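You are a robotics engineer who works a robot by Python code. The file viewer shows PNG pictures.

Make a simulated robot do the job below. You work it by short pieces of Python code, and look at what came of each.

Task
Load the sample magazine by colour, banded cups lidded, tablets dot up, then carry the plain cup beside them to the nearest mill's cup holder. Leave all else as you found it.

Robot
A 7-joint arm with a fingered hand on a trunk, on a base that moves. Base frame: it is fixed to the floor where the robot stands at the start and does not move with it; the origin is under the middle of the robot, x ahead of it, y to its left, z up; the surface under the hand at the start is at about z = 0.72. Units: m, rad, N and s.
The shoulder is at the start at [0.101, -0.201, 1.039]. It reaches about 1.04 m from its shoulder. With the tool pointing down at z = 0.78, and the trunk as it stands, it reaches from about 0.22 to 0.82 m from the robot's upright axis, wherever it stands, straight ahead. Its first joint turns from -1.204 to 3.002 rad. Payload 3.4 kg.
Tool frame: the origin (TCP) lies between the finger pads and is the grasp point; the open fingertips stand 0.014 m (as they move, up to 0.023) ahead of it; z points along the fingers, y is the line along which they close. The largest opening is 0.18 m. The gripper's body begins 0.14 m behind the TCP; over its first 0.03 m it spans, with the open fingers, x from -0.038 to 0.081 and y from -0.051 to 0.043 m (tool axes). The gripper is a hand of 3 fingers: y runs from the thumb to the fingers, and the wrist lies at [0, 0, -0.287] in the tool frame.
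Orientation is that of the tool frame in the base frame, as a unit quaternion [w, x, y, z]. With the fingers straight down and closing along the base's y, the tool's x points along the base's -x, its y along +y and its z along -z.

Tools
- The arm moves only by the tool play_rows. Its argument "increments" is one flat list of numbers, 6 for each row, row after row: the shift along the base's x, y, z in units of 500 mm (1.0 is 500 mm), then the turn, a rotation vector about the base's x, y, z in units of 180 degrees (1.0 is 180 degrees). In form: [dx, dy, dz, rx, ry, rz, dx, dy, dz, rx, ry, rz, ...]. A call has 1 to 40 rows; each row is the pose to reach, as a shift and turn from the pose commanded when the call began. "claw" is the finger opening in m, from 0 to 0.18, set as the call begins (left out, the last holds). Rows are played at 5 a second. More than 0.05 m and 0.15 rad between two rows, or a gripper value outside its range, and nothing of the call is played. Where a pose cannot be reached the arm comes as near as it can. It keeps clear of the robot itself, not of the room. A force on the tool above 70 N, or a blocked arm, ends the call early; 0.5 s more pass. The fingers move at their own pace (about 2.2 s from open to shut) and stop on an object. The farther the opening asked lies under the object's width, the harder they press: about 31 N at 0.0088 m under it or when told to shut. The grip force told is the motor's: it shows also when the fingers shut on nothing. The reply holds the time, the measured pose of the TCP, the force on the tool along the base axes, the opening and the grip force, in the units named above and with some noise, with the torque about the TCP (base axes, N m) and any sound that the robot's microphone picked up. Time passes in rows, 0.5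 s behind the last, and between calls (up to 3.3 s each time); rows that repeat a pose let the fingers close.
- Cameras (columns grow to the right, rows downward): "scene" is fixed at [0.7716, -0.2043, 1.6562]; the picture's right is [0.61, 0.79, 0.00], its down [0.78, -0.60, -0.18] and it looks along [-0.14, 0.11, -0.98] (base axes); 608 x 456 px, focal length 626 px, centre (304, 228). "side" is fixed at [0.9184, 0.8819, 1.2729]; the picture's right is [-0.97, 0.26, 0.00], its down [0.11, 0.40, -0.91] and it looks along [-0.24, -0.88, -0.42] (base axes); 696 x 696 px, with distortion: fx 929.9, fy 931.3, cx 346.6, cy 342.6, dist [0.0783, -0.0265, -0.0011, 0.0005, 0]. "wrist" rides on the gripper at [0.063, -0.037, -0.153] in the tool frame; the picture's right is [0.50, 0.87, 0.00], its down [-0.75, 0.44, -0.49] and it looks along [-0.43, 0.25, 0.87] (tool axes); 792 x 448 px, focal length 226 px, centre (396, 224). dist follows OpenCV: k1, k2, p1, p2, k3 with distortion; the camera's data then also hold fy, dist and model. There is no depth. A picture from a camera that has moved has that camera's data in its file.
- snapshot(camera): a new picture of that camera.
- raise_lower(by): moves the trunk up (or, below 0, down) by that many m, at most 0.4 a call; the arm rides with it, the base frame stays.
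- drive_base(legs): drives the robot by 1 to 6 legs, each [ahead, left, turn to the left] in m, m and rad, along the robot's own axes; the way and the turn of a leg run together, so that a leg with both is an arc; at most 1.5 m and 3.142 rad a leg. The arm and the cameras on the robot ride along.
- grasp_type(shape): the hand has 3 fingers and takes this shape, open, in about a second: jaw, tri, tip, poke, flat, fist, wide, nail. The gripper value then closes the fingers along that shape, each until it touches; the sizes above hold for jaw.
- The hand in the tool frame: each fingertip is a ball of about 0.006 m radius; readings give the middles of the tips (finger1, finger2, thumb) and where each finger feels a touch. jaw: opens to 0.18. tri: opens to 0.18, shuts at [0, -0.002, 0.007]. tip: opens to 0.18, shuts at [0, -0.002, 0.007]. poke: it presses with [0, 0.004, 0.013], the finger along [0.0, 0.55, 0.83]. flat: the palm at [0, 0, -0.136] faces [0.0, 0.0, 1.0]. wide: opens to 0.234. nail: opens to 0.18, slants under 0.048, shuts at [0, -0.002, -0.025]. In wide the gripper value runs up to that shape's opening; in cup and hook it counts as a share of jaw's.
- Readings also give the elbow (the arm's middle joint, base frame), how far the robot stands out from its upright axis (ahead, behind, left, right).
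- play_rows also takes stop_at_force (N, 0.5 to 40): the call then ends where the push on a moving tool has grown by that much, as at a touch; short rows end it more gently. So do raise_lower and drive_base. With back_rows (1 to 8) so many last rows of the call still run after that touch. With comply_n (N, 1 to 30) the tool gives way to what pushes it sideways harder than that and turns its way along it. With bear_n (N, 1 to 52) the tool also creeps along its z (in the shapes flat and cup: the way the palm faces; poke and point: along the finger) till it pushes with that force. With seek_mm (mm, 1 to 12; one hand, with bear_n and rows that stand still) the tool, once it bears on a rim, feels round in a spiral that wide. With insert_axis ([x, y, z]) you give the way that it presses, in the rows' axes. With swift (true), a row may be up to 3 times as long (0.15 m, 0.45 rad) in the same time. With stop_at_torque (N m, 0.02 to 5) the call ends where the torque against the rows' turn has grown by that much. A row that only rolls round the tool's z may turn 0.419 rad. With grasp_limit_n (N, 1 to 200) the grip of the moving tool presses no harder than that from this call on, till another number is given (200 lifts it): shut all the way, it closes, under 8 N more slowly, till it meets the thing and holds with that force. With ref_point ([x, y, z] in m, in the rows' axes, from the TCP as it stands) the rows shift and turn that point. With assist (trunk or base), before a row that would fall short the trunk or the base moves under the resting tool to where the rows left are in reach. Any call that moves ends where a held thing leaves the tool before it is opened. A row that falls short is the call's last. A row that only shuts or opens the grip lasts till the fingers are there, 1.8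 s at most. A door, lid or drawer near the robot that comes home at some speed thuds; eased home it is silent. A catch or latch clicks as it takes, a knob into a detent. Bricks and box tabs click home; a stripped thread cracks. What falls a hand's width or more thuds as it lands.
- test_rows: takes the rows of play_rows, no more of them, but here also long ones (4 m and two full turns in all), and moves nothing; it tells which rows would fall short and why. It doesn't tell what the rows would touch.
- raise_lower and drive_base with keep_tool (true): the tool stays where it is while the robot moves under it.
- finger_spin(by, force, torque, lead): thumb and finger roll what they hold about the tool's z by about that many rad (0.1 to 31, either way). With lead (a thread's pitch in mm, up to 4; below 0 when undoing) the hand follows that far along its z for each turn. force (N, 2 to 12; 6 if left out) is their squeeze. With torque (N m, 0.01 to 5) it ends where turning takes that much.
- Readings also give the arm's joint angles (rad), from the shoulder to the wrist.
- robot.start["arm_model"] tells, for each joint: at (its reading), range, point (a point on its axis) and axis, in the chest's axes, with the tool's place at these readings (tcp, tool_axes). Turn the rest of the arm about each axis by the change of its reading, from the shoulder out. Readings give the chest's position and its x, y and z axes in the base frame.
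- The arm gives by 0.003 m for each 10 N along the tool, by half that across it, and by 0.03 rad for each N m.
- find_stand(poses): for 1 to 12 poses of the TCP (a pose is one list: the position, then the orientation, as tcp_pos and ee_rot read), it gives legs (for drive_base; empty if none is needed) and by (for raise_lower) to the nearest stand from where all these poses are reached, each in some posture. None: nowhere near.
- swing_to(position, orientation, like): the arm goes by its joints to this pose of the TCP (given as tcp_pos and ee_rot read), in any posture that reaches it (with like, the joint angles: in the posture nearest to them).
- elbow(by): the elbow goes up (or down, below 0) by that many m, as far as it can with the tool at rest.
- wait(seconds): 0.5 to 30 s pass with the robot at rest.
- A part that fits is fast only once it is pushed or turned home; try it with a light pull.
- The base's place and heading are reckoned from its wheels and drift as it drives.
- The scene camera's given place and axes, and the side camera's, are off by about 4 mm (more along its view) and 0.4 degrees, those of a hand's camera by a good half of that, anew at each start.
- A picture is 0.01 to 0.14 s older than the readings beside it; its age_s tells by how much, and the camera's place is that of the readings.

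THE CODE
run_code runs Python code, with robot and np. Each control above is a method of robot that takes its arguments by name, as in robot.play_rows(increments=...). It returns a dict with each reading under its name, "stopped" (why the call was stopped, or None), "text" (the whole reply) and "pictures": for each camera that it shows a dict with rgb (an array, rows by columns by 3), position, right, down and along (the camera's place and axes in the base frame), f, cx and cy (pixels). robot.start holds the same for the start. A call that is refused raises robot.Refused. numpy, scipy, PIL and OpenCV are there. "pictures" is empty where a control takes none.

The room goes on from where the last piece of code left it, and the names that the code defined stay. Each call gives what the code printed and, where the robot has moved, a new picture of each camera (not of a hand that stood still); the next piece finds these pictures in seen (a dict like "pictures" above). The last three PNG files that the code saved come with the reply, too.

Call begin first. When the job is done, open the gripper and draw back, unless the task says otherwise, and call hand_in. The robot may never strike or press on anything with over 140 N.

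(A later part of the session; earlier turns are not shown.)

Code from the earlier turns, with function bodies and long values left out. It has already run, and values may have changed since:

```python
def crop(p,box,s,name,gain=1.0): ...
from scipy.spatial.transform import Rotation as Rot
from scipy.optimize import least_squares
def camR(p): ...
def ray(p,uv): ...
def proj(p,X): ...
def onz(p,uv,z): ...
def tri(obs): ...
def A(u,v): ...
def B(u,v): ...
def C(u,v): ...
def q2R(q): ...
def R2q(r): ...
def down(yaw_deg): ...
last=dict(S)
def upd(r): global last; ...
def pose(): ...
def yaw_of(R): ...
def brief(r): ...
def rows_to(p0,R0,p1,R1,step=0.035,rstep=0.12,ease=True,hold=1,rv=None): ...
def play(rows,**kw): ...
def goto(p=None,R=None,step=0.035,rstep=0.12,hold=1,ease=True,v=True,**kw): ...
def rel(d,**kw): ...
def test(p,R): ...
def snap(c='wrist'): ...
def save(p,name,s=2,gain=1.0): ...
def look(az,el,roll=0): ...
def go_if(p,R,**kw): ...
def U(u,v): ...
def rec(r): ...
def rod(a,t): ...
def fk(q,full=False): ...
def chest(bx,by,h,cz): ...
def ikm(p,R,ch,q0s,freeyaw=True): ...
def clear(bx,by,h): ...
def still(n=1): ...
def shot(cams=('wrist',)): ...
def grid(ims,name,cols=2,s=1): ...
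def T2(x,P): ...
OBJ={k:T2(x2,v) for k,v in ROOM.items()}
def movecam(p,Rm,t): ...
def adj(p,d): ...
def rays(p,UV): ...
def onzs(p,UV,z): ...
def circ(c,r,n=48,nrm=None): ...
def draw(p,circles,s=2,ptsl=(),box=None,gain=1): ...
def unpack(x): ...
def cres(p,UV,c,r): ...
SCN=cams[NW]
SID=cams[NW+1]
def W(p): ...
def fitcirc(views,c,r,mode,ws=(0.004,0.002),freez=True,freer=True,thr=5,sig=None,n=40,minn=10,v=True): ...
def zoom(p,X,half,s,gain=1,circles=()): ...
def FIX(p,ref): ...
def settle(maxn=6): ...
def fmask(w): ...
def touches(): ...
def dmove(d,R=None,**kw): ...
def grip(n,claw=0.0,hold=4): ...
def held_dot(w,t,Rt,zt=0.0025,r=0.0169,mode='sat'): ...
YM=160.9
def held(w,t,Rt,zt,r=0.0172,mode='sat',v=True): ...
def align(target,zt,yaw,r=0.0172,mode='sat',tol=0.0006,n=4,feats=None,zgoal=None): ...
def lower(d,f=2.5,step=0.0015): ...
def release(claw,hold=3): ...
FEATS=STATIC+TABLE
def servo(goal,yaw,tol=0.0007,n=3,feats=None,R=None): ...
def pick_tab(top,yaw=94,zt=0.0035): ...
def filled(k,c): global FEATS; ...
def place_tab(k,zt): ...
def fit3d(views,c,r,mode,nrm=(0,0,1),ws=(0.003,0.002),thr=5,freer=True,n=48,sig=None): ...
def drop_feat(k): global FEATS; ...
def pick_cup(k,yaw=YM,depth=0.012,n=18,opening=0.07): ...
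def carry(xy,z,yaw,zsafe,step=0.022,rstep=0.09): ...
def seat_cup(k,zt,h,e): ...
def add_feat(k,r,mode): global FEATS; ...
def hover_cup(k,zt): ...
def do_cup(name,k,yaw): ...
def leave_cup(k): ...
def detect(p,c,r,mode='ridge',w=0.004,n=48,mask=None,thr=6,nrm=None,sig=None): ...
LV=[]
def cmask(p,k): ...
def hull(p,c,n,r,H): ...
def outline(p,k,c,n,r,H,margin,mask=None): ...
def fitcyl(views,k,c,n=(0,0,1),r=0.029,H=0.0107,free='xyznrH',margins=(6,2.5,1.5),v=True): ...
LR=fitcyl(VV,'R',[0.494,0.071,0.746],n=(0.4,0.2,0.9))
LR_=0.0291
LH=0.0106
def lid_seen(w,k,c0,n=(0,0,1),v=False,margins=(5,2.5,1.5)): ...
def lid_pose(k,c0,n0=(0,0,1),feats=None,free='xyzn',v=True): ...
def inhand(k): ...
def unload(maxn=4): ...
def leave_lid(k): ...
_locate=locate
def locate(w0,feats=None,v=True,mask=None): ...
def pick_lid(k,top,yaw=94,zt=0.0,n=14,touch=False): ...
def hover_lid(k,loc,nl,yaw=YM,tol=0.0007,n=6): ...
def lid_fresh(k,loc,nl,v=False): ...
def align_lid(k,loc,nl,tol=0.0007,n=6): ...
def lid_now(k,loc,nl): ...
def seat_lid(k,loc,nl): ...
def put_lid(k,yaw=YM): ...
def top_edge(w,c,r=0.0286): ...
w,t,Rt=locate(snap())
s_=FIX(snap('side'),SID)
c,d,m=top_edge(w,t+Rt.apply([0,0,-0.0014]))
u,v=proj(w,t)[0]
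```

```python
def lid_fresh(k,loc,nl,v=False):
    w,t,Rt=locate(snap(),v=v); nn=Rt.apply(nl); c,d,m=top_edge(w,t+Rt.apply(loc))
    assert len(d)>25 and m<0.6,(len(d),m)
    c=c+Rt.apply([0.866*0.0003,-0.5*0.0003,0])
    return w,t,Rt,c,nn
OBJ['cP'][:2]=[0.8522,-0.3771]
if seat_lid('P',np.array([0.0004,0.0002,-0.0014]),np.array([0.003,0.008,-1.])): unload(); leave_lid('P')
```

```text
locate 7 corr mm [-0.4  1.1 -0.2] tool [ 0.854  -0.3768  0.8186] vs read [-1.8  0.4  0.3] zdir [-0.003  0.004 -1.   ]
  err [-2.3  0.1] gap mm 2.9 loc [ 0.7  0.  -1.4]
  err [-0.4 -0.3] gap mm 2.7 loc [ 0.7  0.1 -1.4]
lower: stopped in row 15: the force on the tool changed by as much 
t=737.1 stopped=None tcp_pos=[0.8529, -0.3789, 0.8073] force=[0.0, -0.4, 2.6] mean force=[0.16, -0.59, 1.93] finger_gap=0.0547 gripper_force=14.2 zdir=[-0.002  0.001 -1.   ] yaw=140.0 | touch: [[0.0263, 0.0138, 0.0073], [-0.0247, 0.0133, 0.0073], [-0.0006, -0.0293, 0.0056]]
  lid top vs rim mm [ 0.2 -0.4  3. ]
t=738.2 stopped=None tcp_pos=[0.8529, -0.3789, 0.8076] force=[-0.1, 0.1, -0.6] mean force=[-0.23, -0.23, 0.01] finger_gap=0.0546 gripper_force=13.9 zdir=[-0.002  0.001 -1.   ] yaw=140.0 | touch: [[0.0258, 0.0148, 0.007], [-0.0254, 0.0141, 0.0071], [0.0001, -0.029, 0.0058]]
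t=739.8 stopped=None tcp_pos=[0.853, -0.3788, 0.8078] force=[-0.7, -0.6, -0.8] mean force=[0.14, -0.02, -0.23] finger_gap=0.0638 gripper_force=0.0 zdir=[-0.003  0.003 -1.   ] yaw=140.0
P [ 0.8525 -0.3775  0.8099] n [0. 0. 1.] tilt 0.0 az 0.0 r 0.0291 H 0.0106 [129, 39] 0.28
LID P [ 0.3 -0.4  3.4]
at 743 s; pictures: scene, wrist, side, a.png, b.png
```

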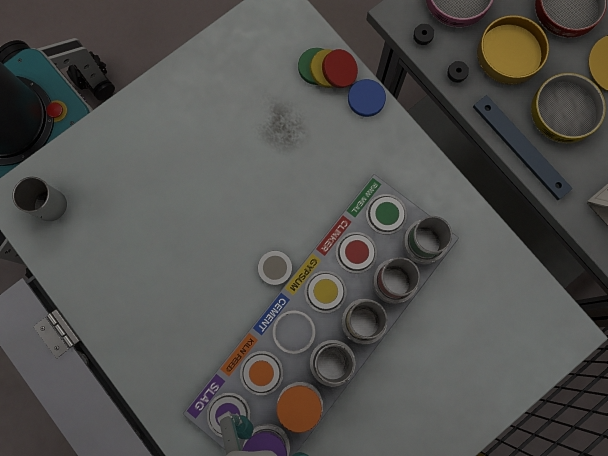

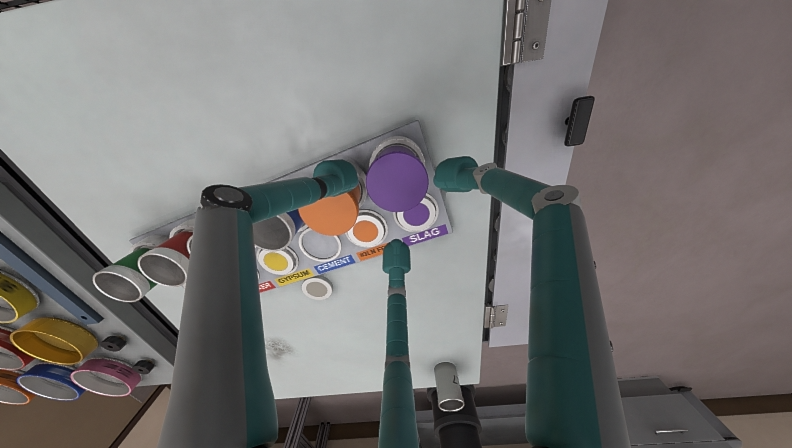

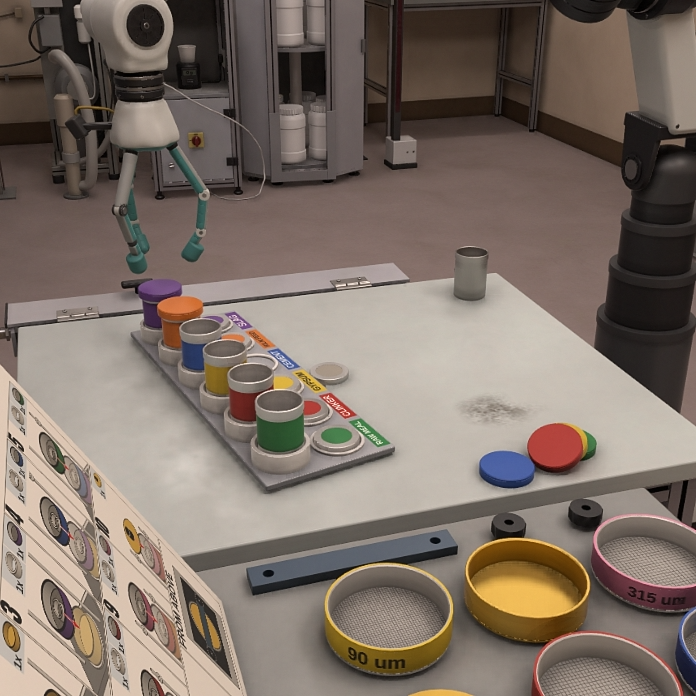

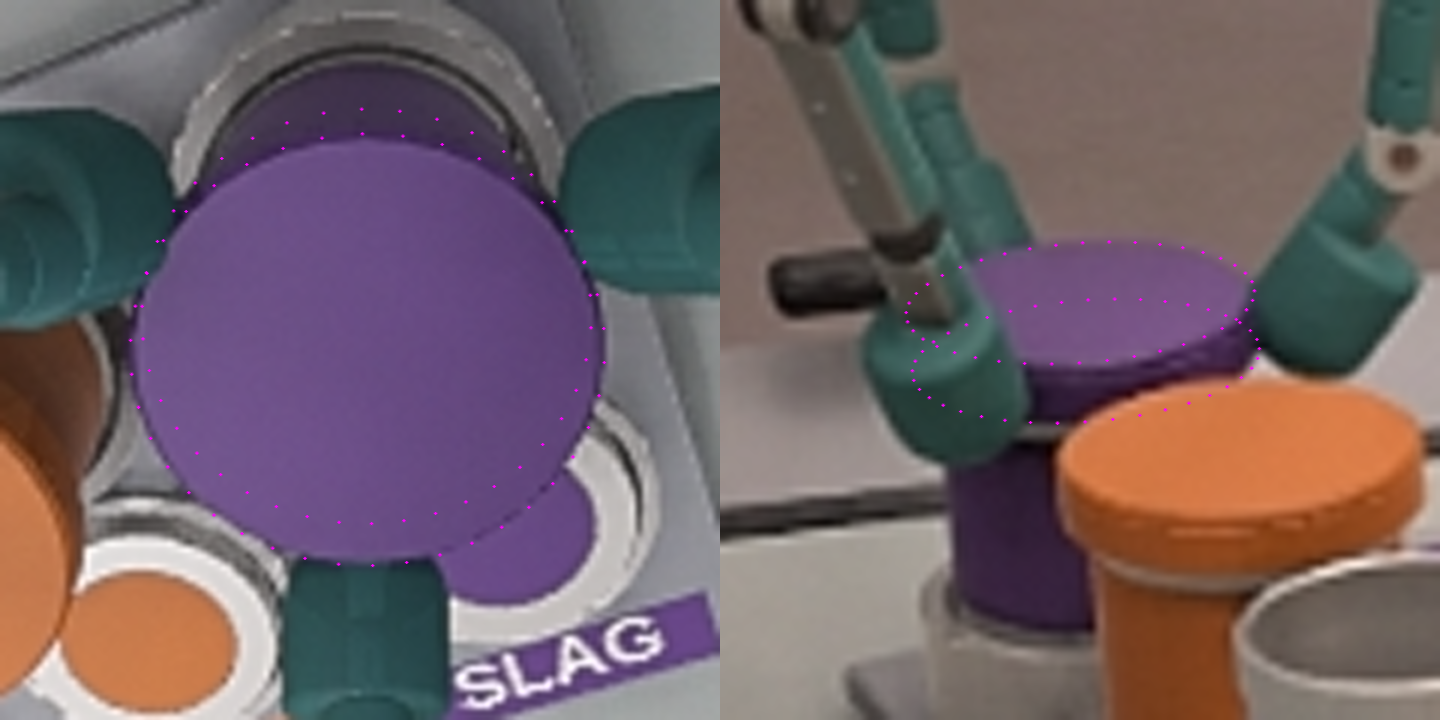

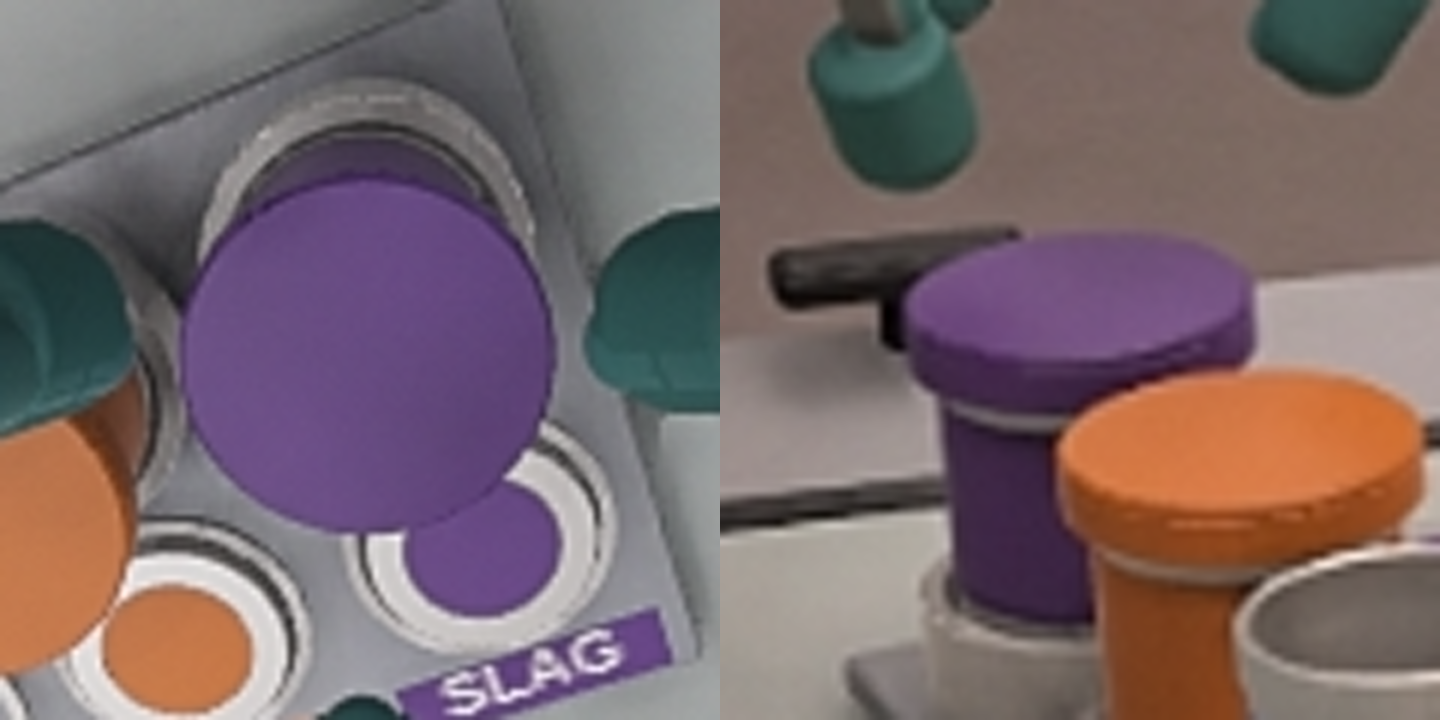

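```python
pick_lid('B',[0.5549,0.0753,0.7348],touch=True); put_lid('B')
```

```text
t=753.5 stopped=None tcp_pos=[0.5539, 0.0743, 0.7644] force=[-0.1, 0.2, -0.4] mean force=[-0.39, -0.01, 0.37] finger_gap=0.0644 gripper_force=0.0 zdir=[-0.003 -0.    -1.   ] yaw=93.8
t=754.3 stopped=None tcp_pos=[0.554, 0.0742, 0.7644] force=[-0.9, -0.3, -1.2] mean force=[0.04, 0.07, -0.06] finger_gap=0.0716 gripper_force=0.0 zdir=[-0.003 -0.    -1.   ] yaw=93.8
B [0.5547 0.0767 0.7348] n [0. 0. 1.] tilt 0.0 az 0.0 r 0.0291 H 0.0106 [188] 0.14
B [0.5559 0.0757 0.7348] n [0. 0. 1.] tilt 0.0 az 0.0 r 0.0291 H 0.0106 [201] 0.19
lower: stopped in row 6: the force on the tool changed by as much a
t=760.5 stopped=None tcp_pos=[0.5578, 0.0759, 0.7353] force=[0.3, -0.2, 1.3] mean force=[-0.06, -0.49, 1.49] finger_gap=0.0722 gripper_force=0.1 zdir=[ 0.007 -0.001 -1.   ] yaw=93.8 | touch: [None, [-0.0373, 0.0228, 0.0151], None]
  at grip: lid in tool [-0.5  1.5  0.6] read z 0.5
t=762.4 stopped=None tcp_pos=[0.5578, 0.0759, 0.735] force=[-0.1, 0.6, -0.1] mean force=[-0.31, 0.04, 0.52] finger_gap=0.0538 gripper_force=13.8 zdir=[ 0.007 -0.004 -1.   ] yaw=93.8 | touch: [[0.0254, 0.0161, 0.007], [-0.026, 0.0159, 0.0067], [0.0, -0.0271, 0.006]]
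   tips [[0.0284, 0.0172, 0.0074], [-0.0294, 0.0173, 0.0063], [0.0003, -0.0297, 0.0065]]
t=765.7 stopped=None tcp_pos=[0.5583, 0.0752, 0.7783] force=[-0.4, -0.1, 0.2] finger_gap=0.0538 gripper_force=13.2 zdir=[ 0.007 -0.001 -1.   ] yaw=93.8 | touch: [[0.0248, 0.0164, 0.0074], [-0.0257, 0.0161, 0.0068], [0.0006, -0.0271, 0.0065]]
t=773.4 stopped=None tcp_pos=[0.6392, -0.25, 0.8501] force=[0.7, -0.4, -0.3] mean force=[0.09, -0.09, 0.16] finger_gap=0.0534 gripper_force=14.1 zdir=[-0.002  0.002 -1.   ] yaw=161.2 | touch: [[0.0251, 0.0161, 0.0062], [-0.0261, 0.0158, 0.0065], [0.0006, -0.0267, 0.0058]]
  locate 6 corr mm [-0.   0.4  0.2] tool [ 0.6382 -0.2489  0.8516] vs read [-1.   1.1  1.5] zdir [-0.004  0.    -1.   ]
B [ 0.6367 -0.2514  0.8519] n [ 0.008 -0.006  1.   ] tilt 0.6 az -36.0 r 0.0291 H 0.0106 [123, 47] 0.14
  in tool [-0.6  2.8 -0.2] n [ 0.006  0.004 -1.   ]
t=778.8 stopped=None tcp_pos=[0.8258, -0.2296, 0.8222] force=[-1.0, 1.1, -0.4] mean force=[0.01, 0.21, 0.14] finger_gap=0.0531 gripper_force=14.4 zdir=[-0.    -0.002 -1.   ] yaw=160.7 | touch: [[0.025, 0.0158, 0.0075], [-0.0261, 0.0155, 0.0063], [-0.0001, -0.0271, 0.0067]]
  locate 7 corr mm [0.5 0.1 0.4] tool [ 0.8254 -0.2278  0.8238] vs read [-0.4  1.8  1.6] zdir [ 0.002  0.001 -1.   ]
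  err [ 0.7 -1.8] gap mm 6.9 loc [-0.6  2.7 -0.2]
  err [ 0.7 -1.1] gap mm 3.3 loc [-0.7  2.7 -0.2]
  err [-0.7  0.1] gap mm 3.1 loc [-0.7  2.7 -0.2]
lower: stopped in row 15: the force on the tool changed by as much 
t=785.7 stopped=None tcp_pos=[0.8283, -0.2303, 0.8095] force=[-1.3, 0.2, 1.3] mean force=[-1.24, -0.53, 1.68] finger_gap=0.0528 gripper_force=14.4 zdir=[ 0.002 -0.    -1.   ] yaw=160.9 | touch: [[0.0249, 0.0156, 0.0072], [-0.0265, 0.0161, 0.0071], [-0.0001, -0.0266, 0.0067]]
  lid top vs rim mm [0.  0.  3.2]
t=785.7 stopped=None tcp_pos=[0.8283, -0.2303, 0.8095] force=[-1.3, 0.2, 1.3] mean force=[-1.24, -0.53, 1.68] finger_gap=0.0528 gripper_force=14.4 zdir=[ 0.002 -0.    -1.   ] yaw=160.9 | touch: [[0.0249, 0.0156, 0.0072], [-0.0265, 0.0161, 0.0071], [-0.0001, -0.0266, 0.0067]]
t=787.3 stopped=None tcp_pos=[0.8293, -0.2303, 0.808] force=[0.1, -0.4, 1.6] mean force=[-0.31, -0.1, 0.83] finger_gap=0.0641 gripper_force=0.1 zdir=[ 0.002 -0.    -1.   ] yaw=160.7
B [ 0.8245 -0.2321  0.8098] n [0. 0. 1.] tilt 0.0 az 0.0 r 0.0291 H 0.0106 [160, 73] 0.25
LID B [-0.1 -0.2  3.3]
at 790 s; pictures: scene, wrist, side, c.png, a.png, b.png
```

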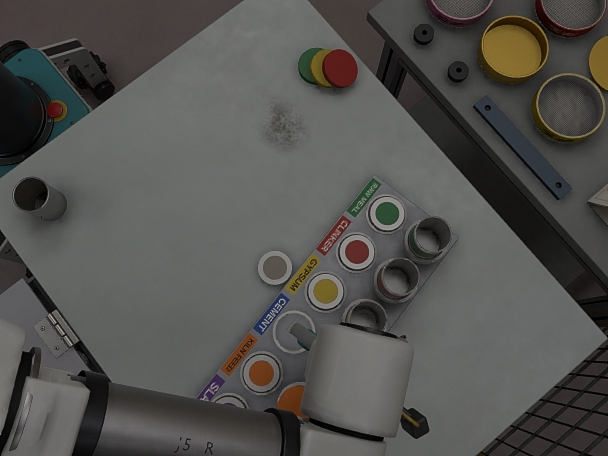

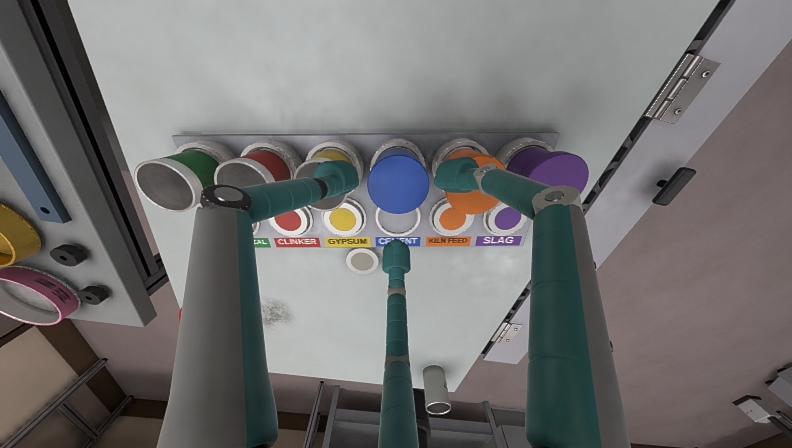

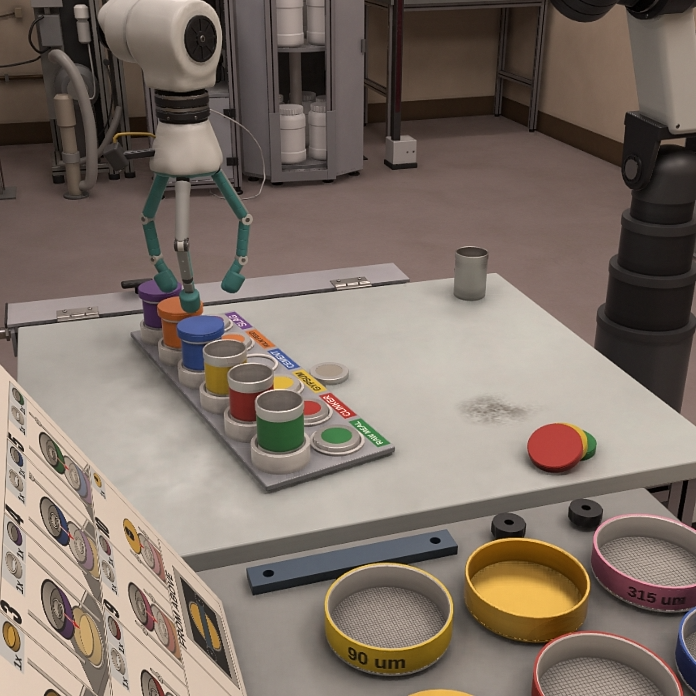

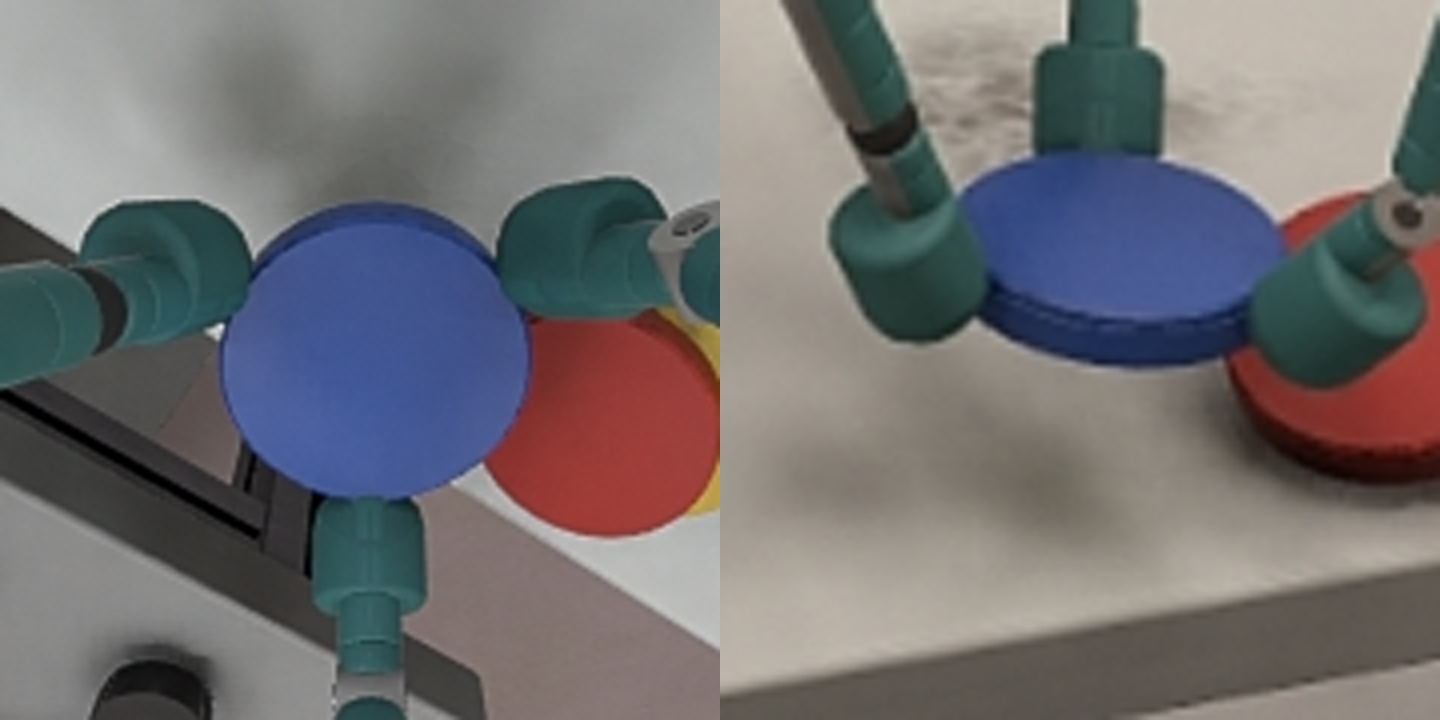

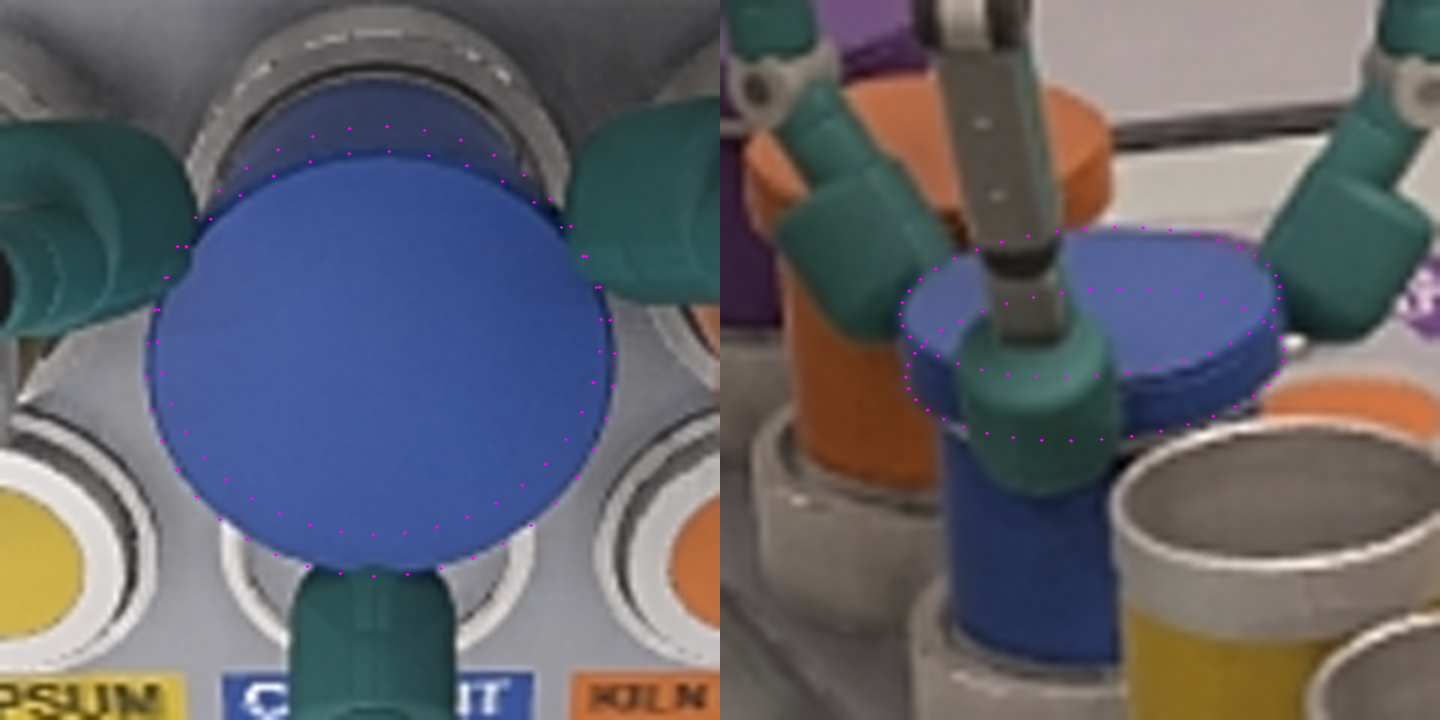

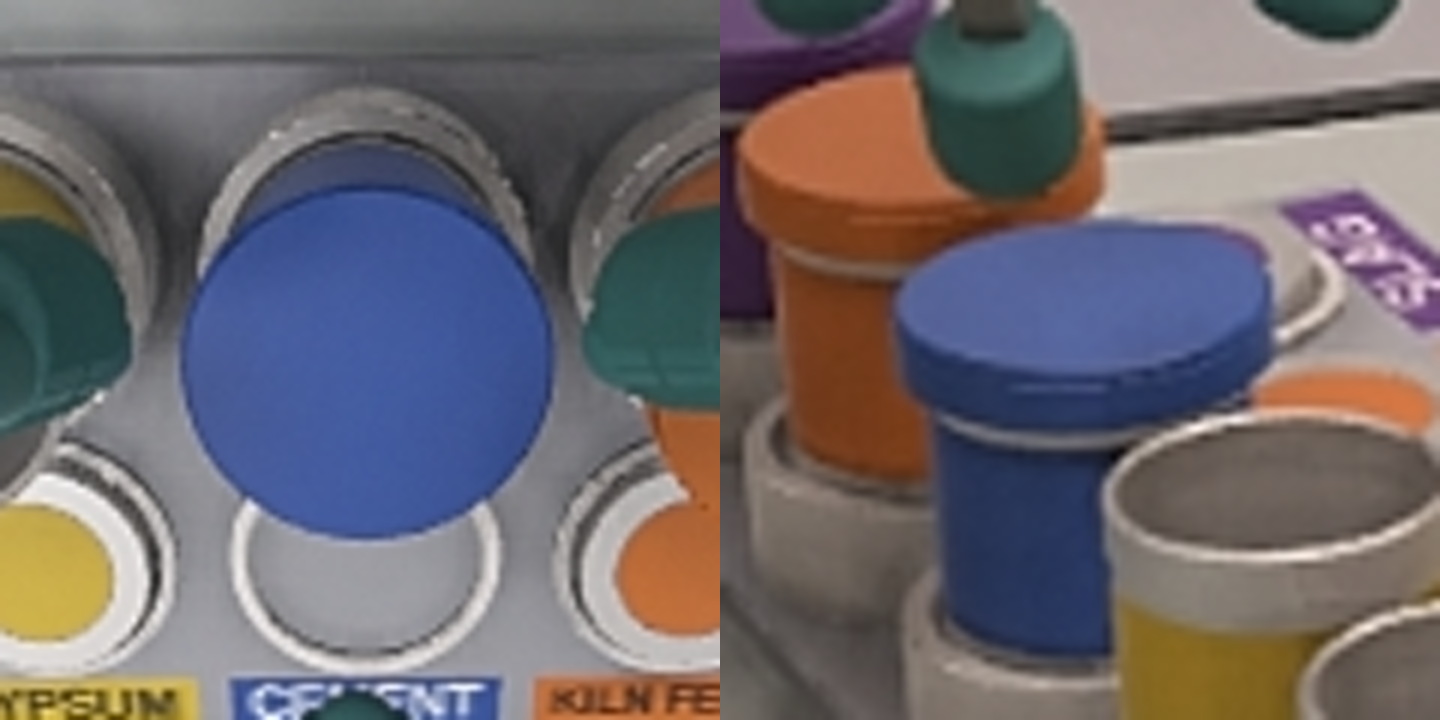

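```python
s_=FIX(seen['side'],SID); sc_=FIX(seen['scene'],SCN)
LR=fitcyl([(s_,None),(sc_,None)]+[(v_,fmask(v_)) for v_ in LV],'R',LR[0],LR[1],LR_,LH,free='xyzn',margins=(3,2,1.5))
fitcyl([(s_,None),(sc_,None)],'R',LR[0],LR[1],LR_,LH,free='xyzn',margins=(3,2,1.5))
def tilted(n,yaw):
    ax=np.cross([0,0,1],n); s=np.linalg.norm(ax)
    return Rot.from_rotvec(ax/s*np.arctan2(s,n[2]))*down(yaw)
carry([0.52,0.03],0.85,175,0.86)
for yw in (173,53):
    print(yw,test(LR[0]+LR[1]*0.05,tilted(LR[1],yw)),test(LR[0],tilted(LR[1],yw)))
```

```text
R [0.4972 0.0731 0.7465] n [0.388 0.26  0.884] tilt 27.8 az 34.0 r 0.0291 H 0.0106 [115, 69, 91, 91, 124] 0.29
R [0.4976 0.0734 0.7469] n [0.386 0.26  0.885] tilt 27.7 az 34.0 r 0.0291 H 0.0106 [115, 73] 0.13
t=796.5 stopped=None tcp_pos=[0.5207, 0.0308, 0.8504] force=[0.4, 0.2, 0.3] mean force=[-0.25, 0.12, 0.3] finger_gap=0.0642 gripper_force=0.0 zdir=[ 0.002 -0.    -1.   ] yaw=175.1
173 every row is in reach
fingertips at the last pose, as now bent (base frame): [[0.543, 0.059, 0.78], [0.482, 0.07, 0.804], [0.516, 0.119, 0.775]] every row is in reach
fingertips at the last pose, as now bent (base frame): [[0.524, 0.046, 0.736], [0.463, 0.057, 0.759], [0.497, 0.106, 0.73]]
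53 every row is in reach
fingertips at the last pose, as now bent (base frame): [[0.482, 0.07, 0.803], [0.516, 0.119, 0.774], [0.543, 0.059, 0.78]] every row is in reach
fingertips at the last pose, as now bent (base frame): [[0.463, 0.057, 0.759], [0.497, 0.106, 0.73], [0.524, 0.046, 0.736]]
at 797 s; pictures: scene, wrist, side
```

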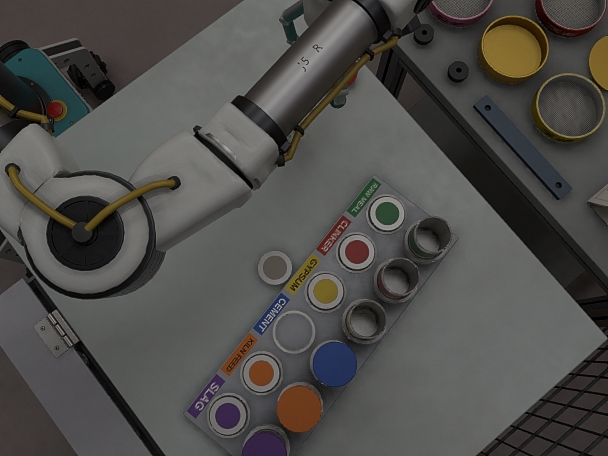

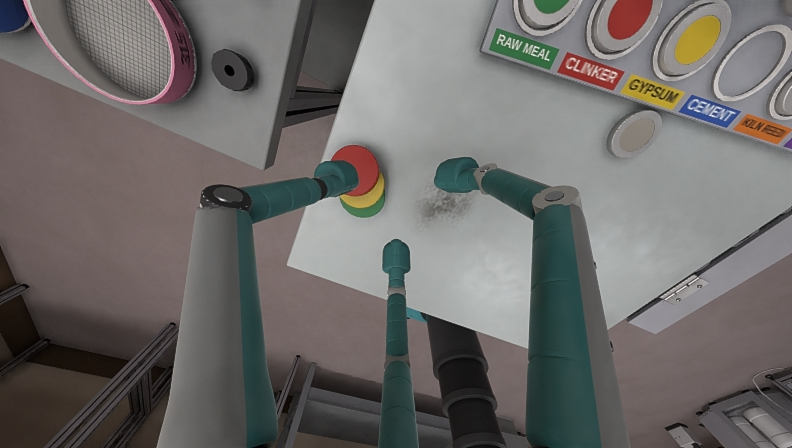

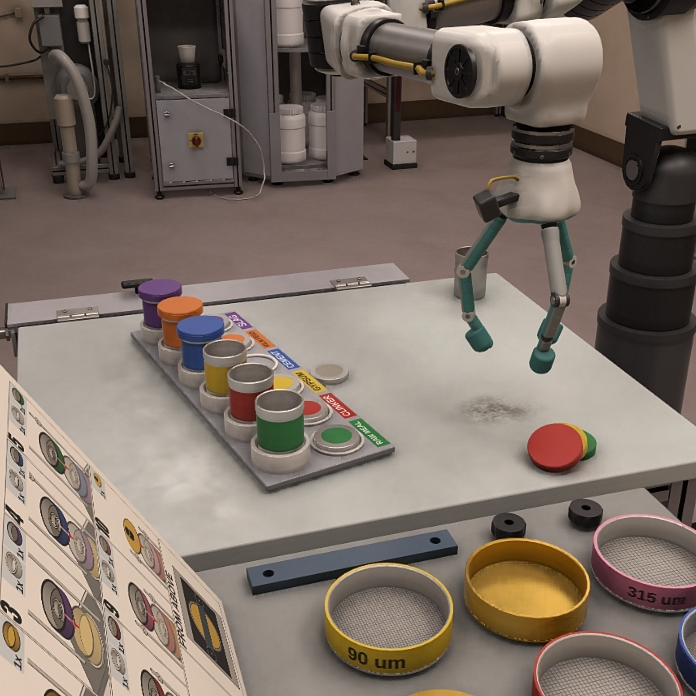

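```python
def lid_rel(k,c,n):
    w,t,Rt=locate(snap(),FEATS,v=False)
    c2=fitcyl([(w,fmask(w))],k,c,n,LR_,LH,free='xyz',margins=(4,2.5,1.5))[0]
    # keep the depth from the known centre, take sideways offset from the picture
    c3=c2+(c2-w['position'])*(((c-c2)@n)/((c2-w['position'])@n))
    print('  lid in tool',np.round(Rt.inv().apply(c3-t)*1e3,1),'free depth',np.round(Rt.inv().apply(c2-t)*1e3,1),'read',np.round(Rt.inv().apply(c-last['tcp_pos'])*1e3,1))
    return w,t,Rt,c3
def approach_tilted(k,c,n,yaw,zt=0.0015):
    Rg=tilted(n,yaw)
    go_if(c+n*0.06,Rg,claw=0.068,step=0.02,rstep=0.08,v=False); settle()
    for hgt in (0.03,0.014):
        w,t,Rt,c3=lid_rel(k,c,n)
        dmove(c3+n*hgt-Rt.apply([0,0.0015,0])-t,Rg,step=0.006,v=False,hold=2); settle()
    w,t,Rt,c3=lid_rel(k,c,n)
    d=c3+n*zt-Rt.apply([0,0.0015,0])-t; side=d-n*(d@n)
    dmove(side,Rg,v=False,hold=2); settle()
    r=dmove(n*(d@n),None,step=0.0015,ease=False,stop_at_force=2,v=False); print(r['stopped']); still(); brief(last)
    w,t,Rt,c3=lid_rel(k,c,n); s_=FIX(snap('side'),SID)
    grid([zoom(w,t,72,5,circles=[(c3,LR_,n)]),zoom(s_,c,45,8,circles=[(c,LR_,n)])],'a.png')
cR=np.array([0.4974,0.0732,0.7466]); nR=LR[1]
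approach_tilted('R',cR,nR,180)
```

```text
R [0.4971 0.0727 0.7457] n [0.388 0.26  0.884] tilt 27.8 az 34.0 r 0.0291 H 0.0106 [127] 0.45
  lid in tool [ 1.3 -1.3 60.8] free depth [ 1.  -1.1 61.8] read [ 1.1 -1.4 61.1]
R [0.5007 0.0746 0.7468] n [0.388 0.26  0.884] tilt 27.8 az 34.0 r 0.0291 H 0.0106 [135] 0.19
  lid in tool [ 1.5 -0.1 30.2] free depth [ 2.1 -0.4 28.4] read [ 0.1  0.3 31.1]
R [0.5007 0.0743 0.7469] n [0.388 0.26  0.884] tilt 27.8 az 34.0 r 0.0291 H 0.0106 [145] 0.17
  lid in tool [-0.8  2.2 14.5] free depth [-0.1  1.8 12.7] read [-2.8  2.3 15.3]
None
t=809.3 stopped=None tcp_pos=[0.498, 0.0744, 0.7475] force=[0.2, -0.3, 0.4] mean force=[-0.16, -0.26, 0.05] finger_gap=0.0685 gripper_force=0.1 zdir=[-0.383 -0.265 -0.885] yaw=176.3
R [0.4999 0.0743 0.7464] n [0.388 0.26  0.884] tilt 27.8 az 34.0 r 0.0291 H 0.0106 [169] 0.17
  lid in tool [1.2 0.6 0.5] free depth [ 1.6  0.3 -0.5] read [-0.1  0.9  1.3]
at 809 s; pictures: scene, wrist, side, a.png
```

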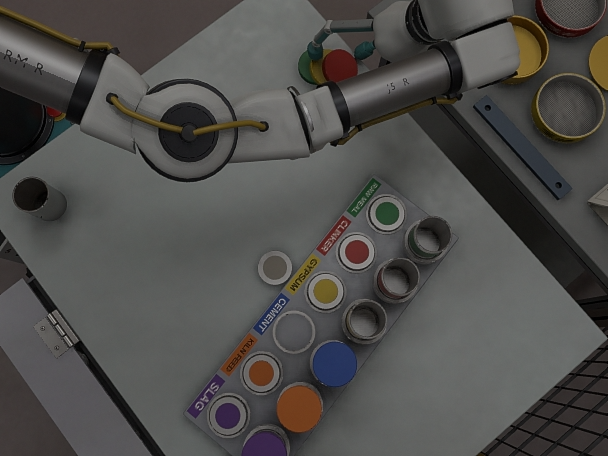

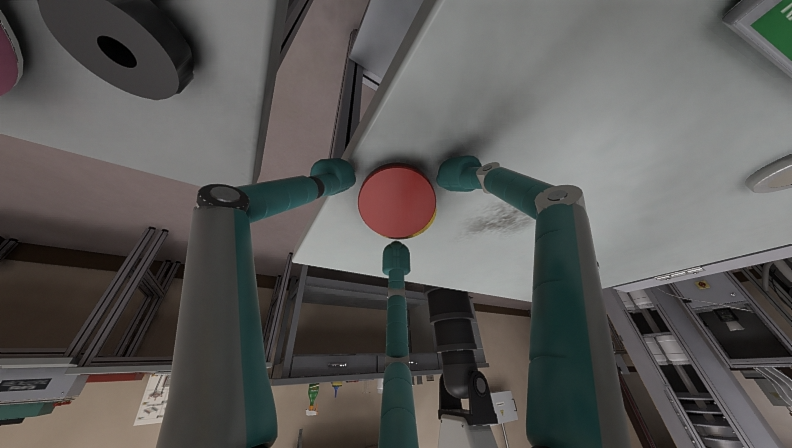

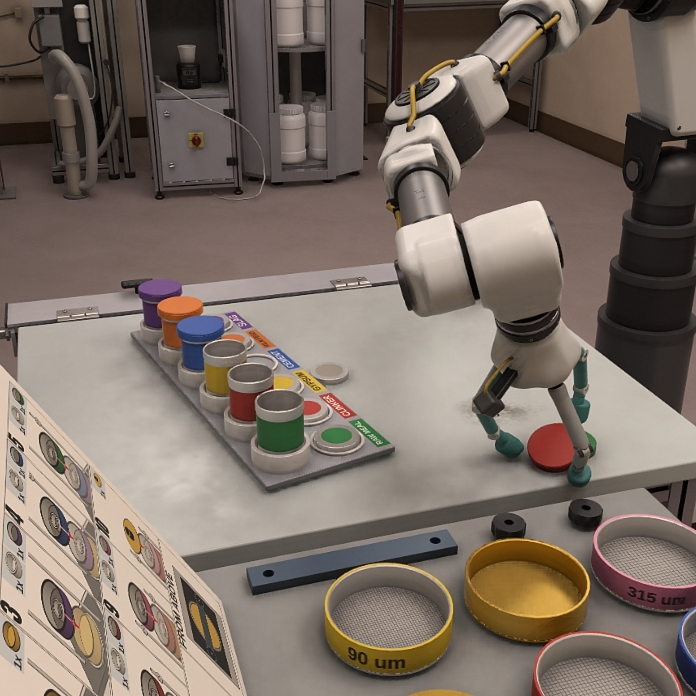

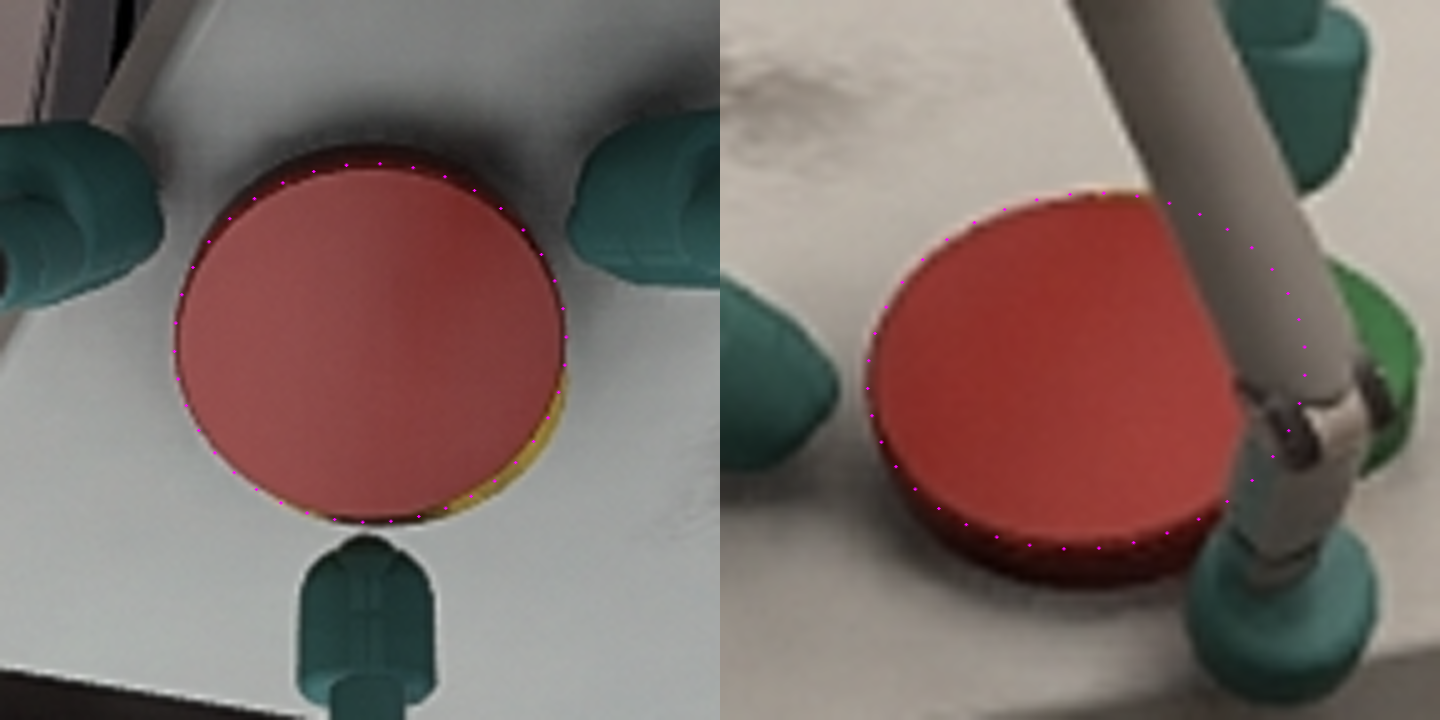

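```python
def lift_tilted(k,n,yaw):
    grip(14)
    dmove(n*0.012,step=0.003,v=False); dmove(n*0.02+[0,0,0.025],step=0.008); settle()
    w,t,Rt=locate(snap(),FEATS,v=False); s_=FIX(snap('side'),SID)
    grid([zoom(w,t,72,5),zoom(s_,t-[0,0,0.025],60,6)],'c.png')
lift_tilted('R',nR,180)
```

```text
t=811.0 stopped=None tcp_pos=[0.498, 0.0744, 0.7475] force=[-0.2, 0.3, 0.0] mean force=[0.01, 0.04, 0.19] finger_gap=0.0544 gripper_force=14.3 zdir=[-0.383 -0.265 -0.885] yaw=176.3 | touch: [[0.0259, 0.0153, 0.0069], [-0.0252, 0.0156, 0.0072], [0.0003, -0.0286, 0.0059]]
   tips [[0.0293, 0.0177, 0.0076], [-0.0282, 0.0158, 0.0078], [0.0004, -0.0321, 0.0064]]
t=814.8 stopped=None tcp_pos=[0.5112, 0.0845, 0.8006] force=[0.2, -0.6, 0.0] finger_gap=0.0537 gripper_force=13.7 zdir=[-0.383 -0.265 -0.885] yaw=176.3 | touch: [[0.0261, 0.0156, 0.0069], [-0.0257, 0.0158, 0.0069], [-0.0001, -0.0279, 0.0063]]
at 815 s; pictures: scene, wrist, side, c.png
```

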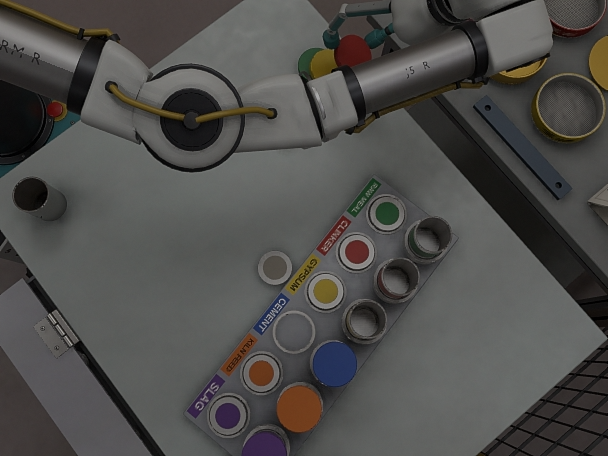

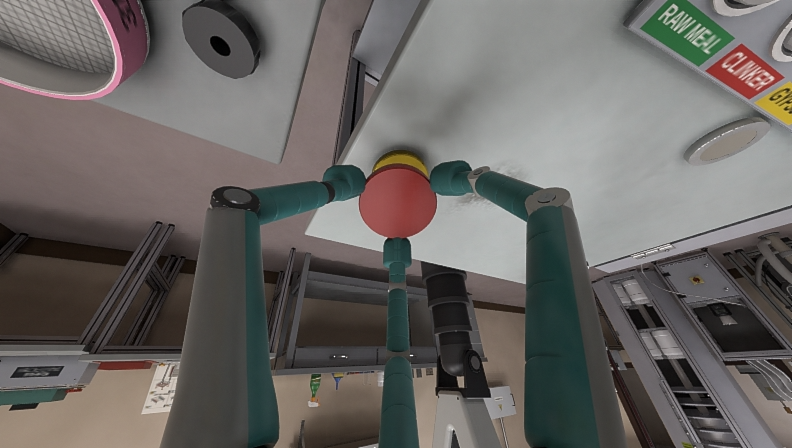

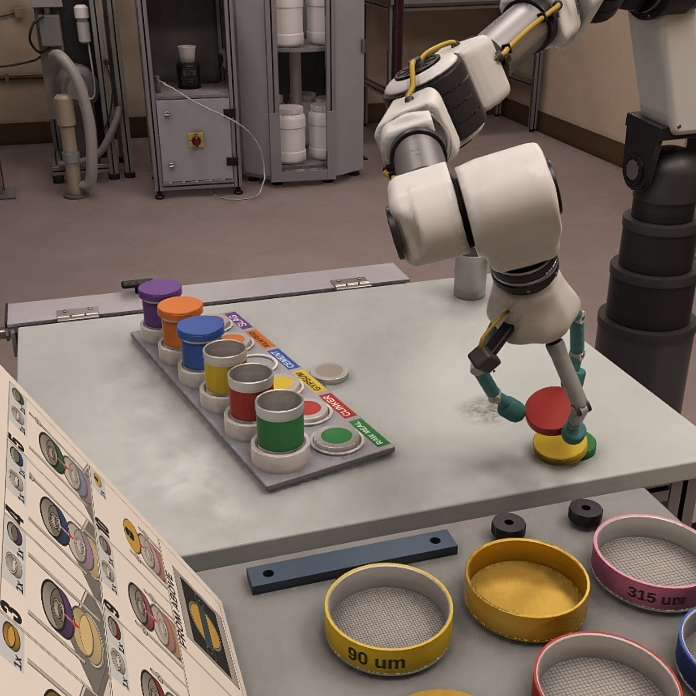

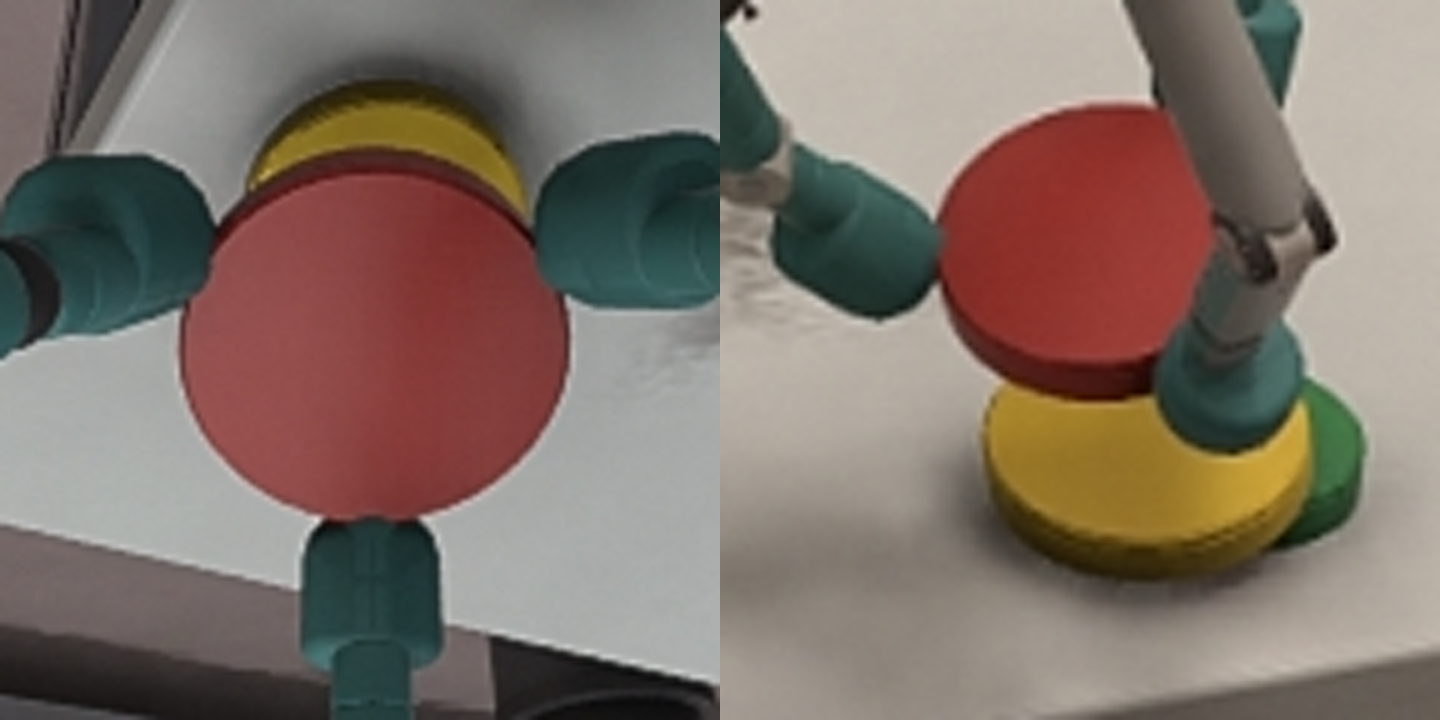

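```python
go_if([0.54,0.0,0.85],down(170),step=0.015,rstep=0.06,v=False); put_lid('R')
s_=FIX(snap('side'),SID)
```

```text
t=823.0 stopped=None tcp_pos=[0.6416, -0.2491, 0.8497] force=[-0.2, -0.4, 0.4] mean force=[0.4, 0.32, -0.29] finger_gap=0.0541 gripper_force=14.1 zdir=[ 0.01  -0.004 -1.   ] yaw=160.7 | touch: [[0.0263, 0.0156, 0.0057], [-0.0246, 0.0153, 0.0065], [0.0012, -0.0284, 0.0065]]
  locate 6 corr mm [-0.3  0.7  0.5] tool [ 0.6401 -0.2489  0.8502] vs read [-1.5  0.2  0.5] zdir [ 0.01  -0.003 -1.   ]
R [ 0.641  -0.2508  0.8502] n [-0.016 -0.003  1.   ] tilt 1.0 az -171.0 r 0.0291 H 0.0106 [160, 67] 0.14
  in tool [1.5 1.4 0. ] n [-0.004  0.007 -1.   ]
t=829.4 stopped=None tcp_pos=[0.7958, -0.0853, 0.8224] force=[-0.6, -0.6, -0.2] mean force=[-0.3, -0.04, -0.25] finger_gap=0.0542 gripper_force=14.2 zdir=[-0.002  0.002 -1.   ] yaw=161.1 | touch: [[0.0262, 0.0157, 0.0059], [-0.0236, 0.0166, 0.0071], [0.0003, -0.0279, 0.0073]]
  locate 4 corr mm [-1.1  0.3 -0.2] tool [ 0.7949 -0.0841  0.8232] vs read [-0.9  1.2  0.8] zdir [-0.002  0.001 -1.   ]
  err [-0.4 -1.6] gap mm 6.1 loc [1.6 1.1 0. ]
  err [1.1 0.5] gap mm 3.5 loc [1.4 1.3 0. ]
  err [ 0.1 -0.2] gap mm 3.6 loc [1.4 1.3 0. ]
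lower: stopped in row 16: the force on the tool changed by as much 
t=836.2 stopped=None tcp_pos=[0.7962, -0.086, 0.8092] force=[0.3, 0.7, 2.4] mean force=[0.38, 0.19, 2.93] finger_gap=0.054 gripper_force=13.7 zdir=[-0.002  0.002 -1.   ] yaw=161.1 | touch: [[0.0257, 0.0163, 0.0075], [-0.0244, 0.0149, 0.0075], [0.0001, -0.0279, 0.0066]]
  lid top vs rim mm [-0.4 -0.   2.8]
t=837.0 stopped=None tcp_pos=[0.7966, -0.0858, 0.8095] force=[-1.5, -0.3, 0.1] mean force=[-0.75, -0.42, 0.44] finger_gap=0.054 gripper_force=13.8 zdir=[-0.004  0.001 -1.   ] yaw=161.1 | touch: [[0.0263, 0.016, 0.0067], [-0.0239, 0.0161, 0.0074], [0.0, -0.0273, 0.007]]
t=838.4 stopped=None tcp_pos=[0.796, -0.0855, 0.8097] force=[-0.2, -0.5, 0.1] mean force=[-0.04, -0.08, 0.2] finger_gap=0.0647 gripper_force=0.1 zdir=[-0.002  0.002 -1.   ] yaw=161.1
R [ 0.7957 -0.0871  0.8097] n [0. 0. 1.] tilt 0.0 az 0.0 r 0.0291 H 0.0106 [133, 91] 0.25
LID R [-0.1  0.1  3.2]
at 841 s; pictures: scene, wrist, side, a.png, b.png
```

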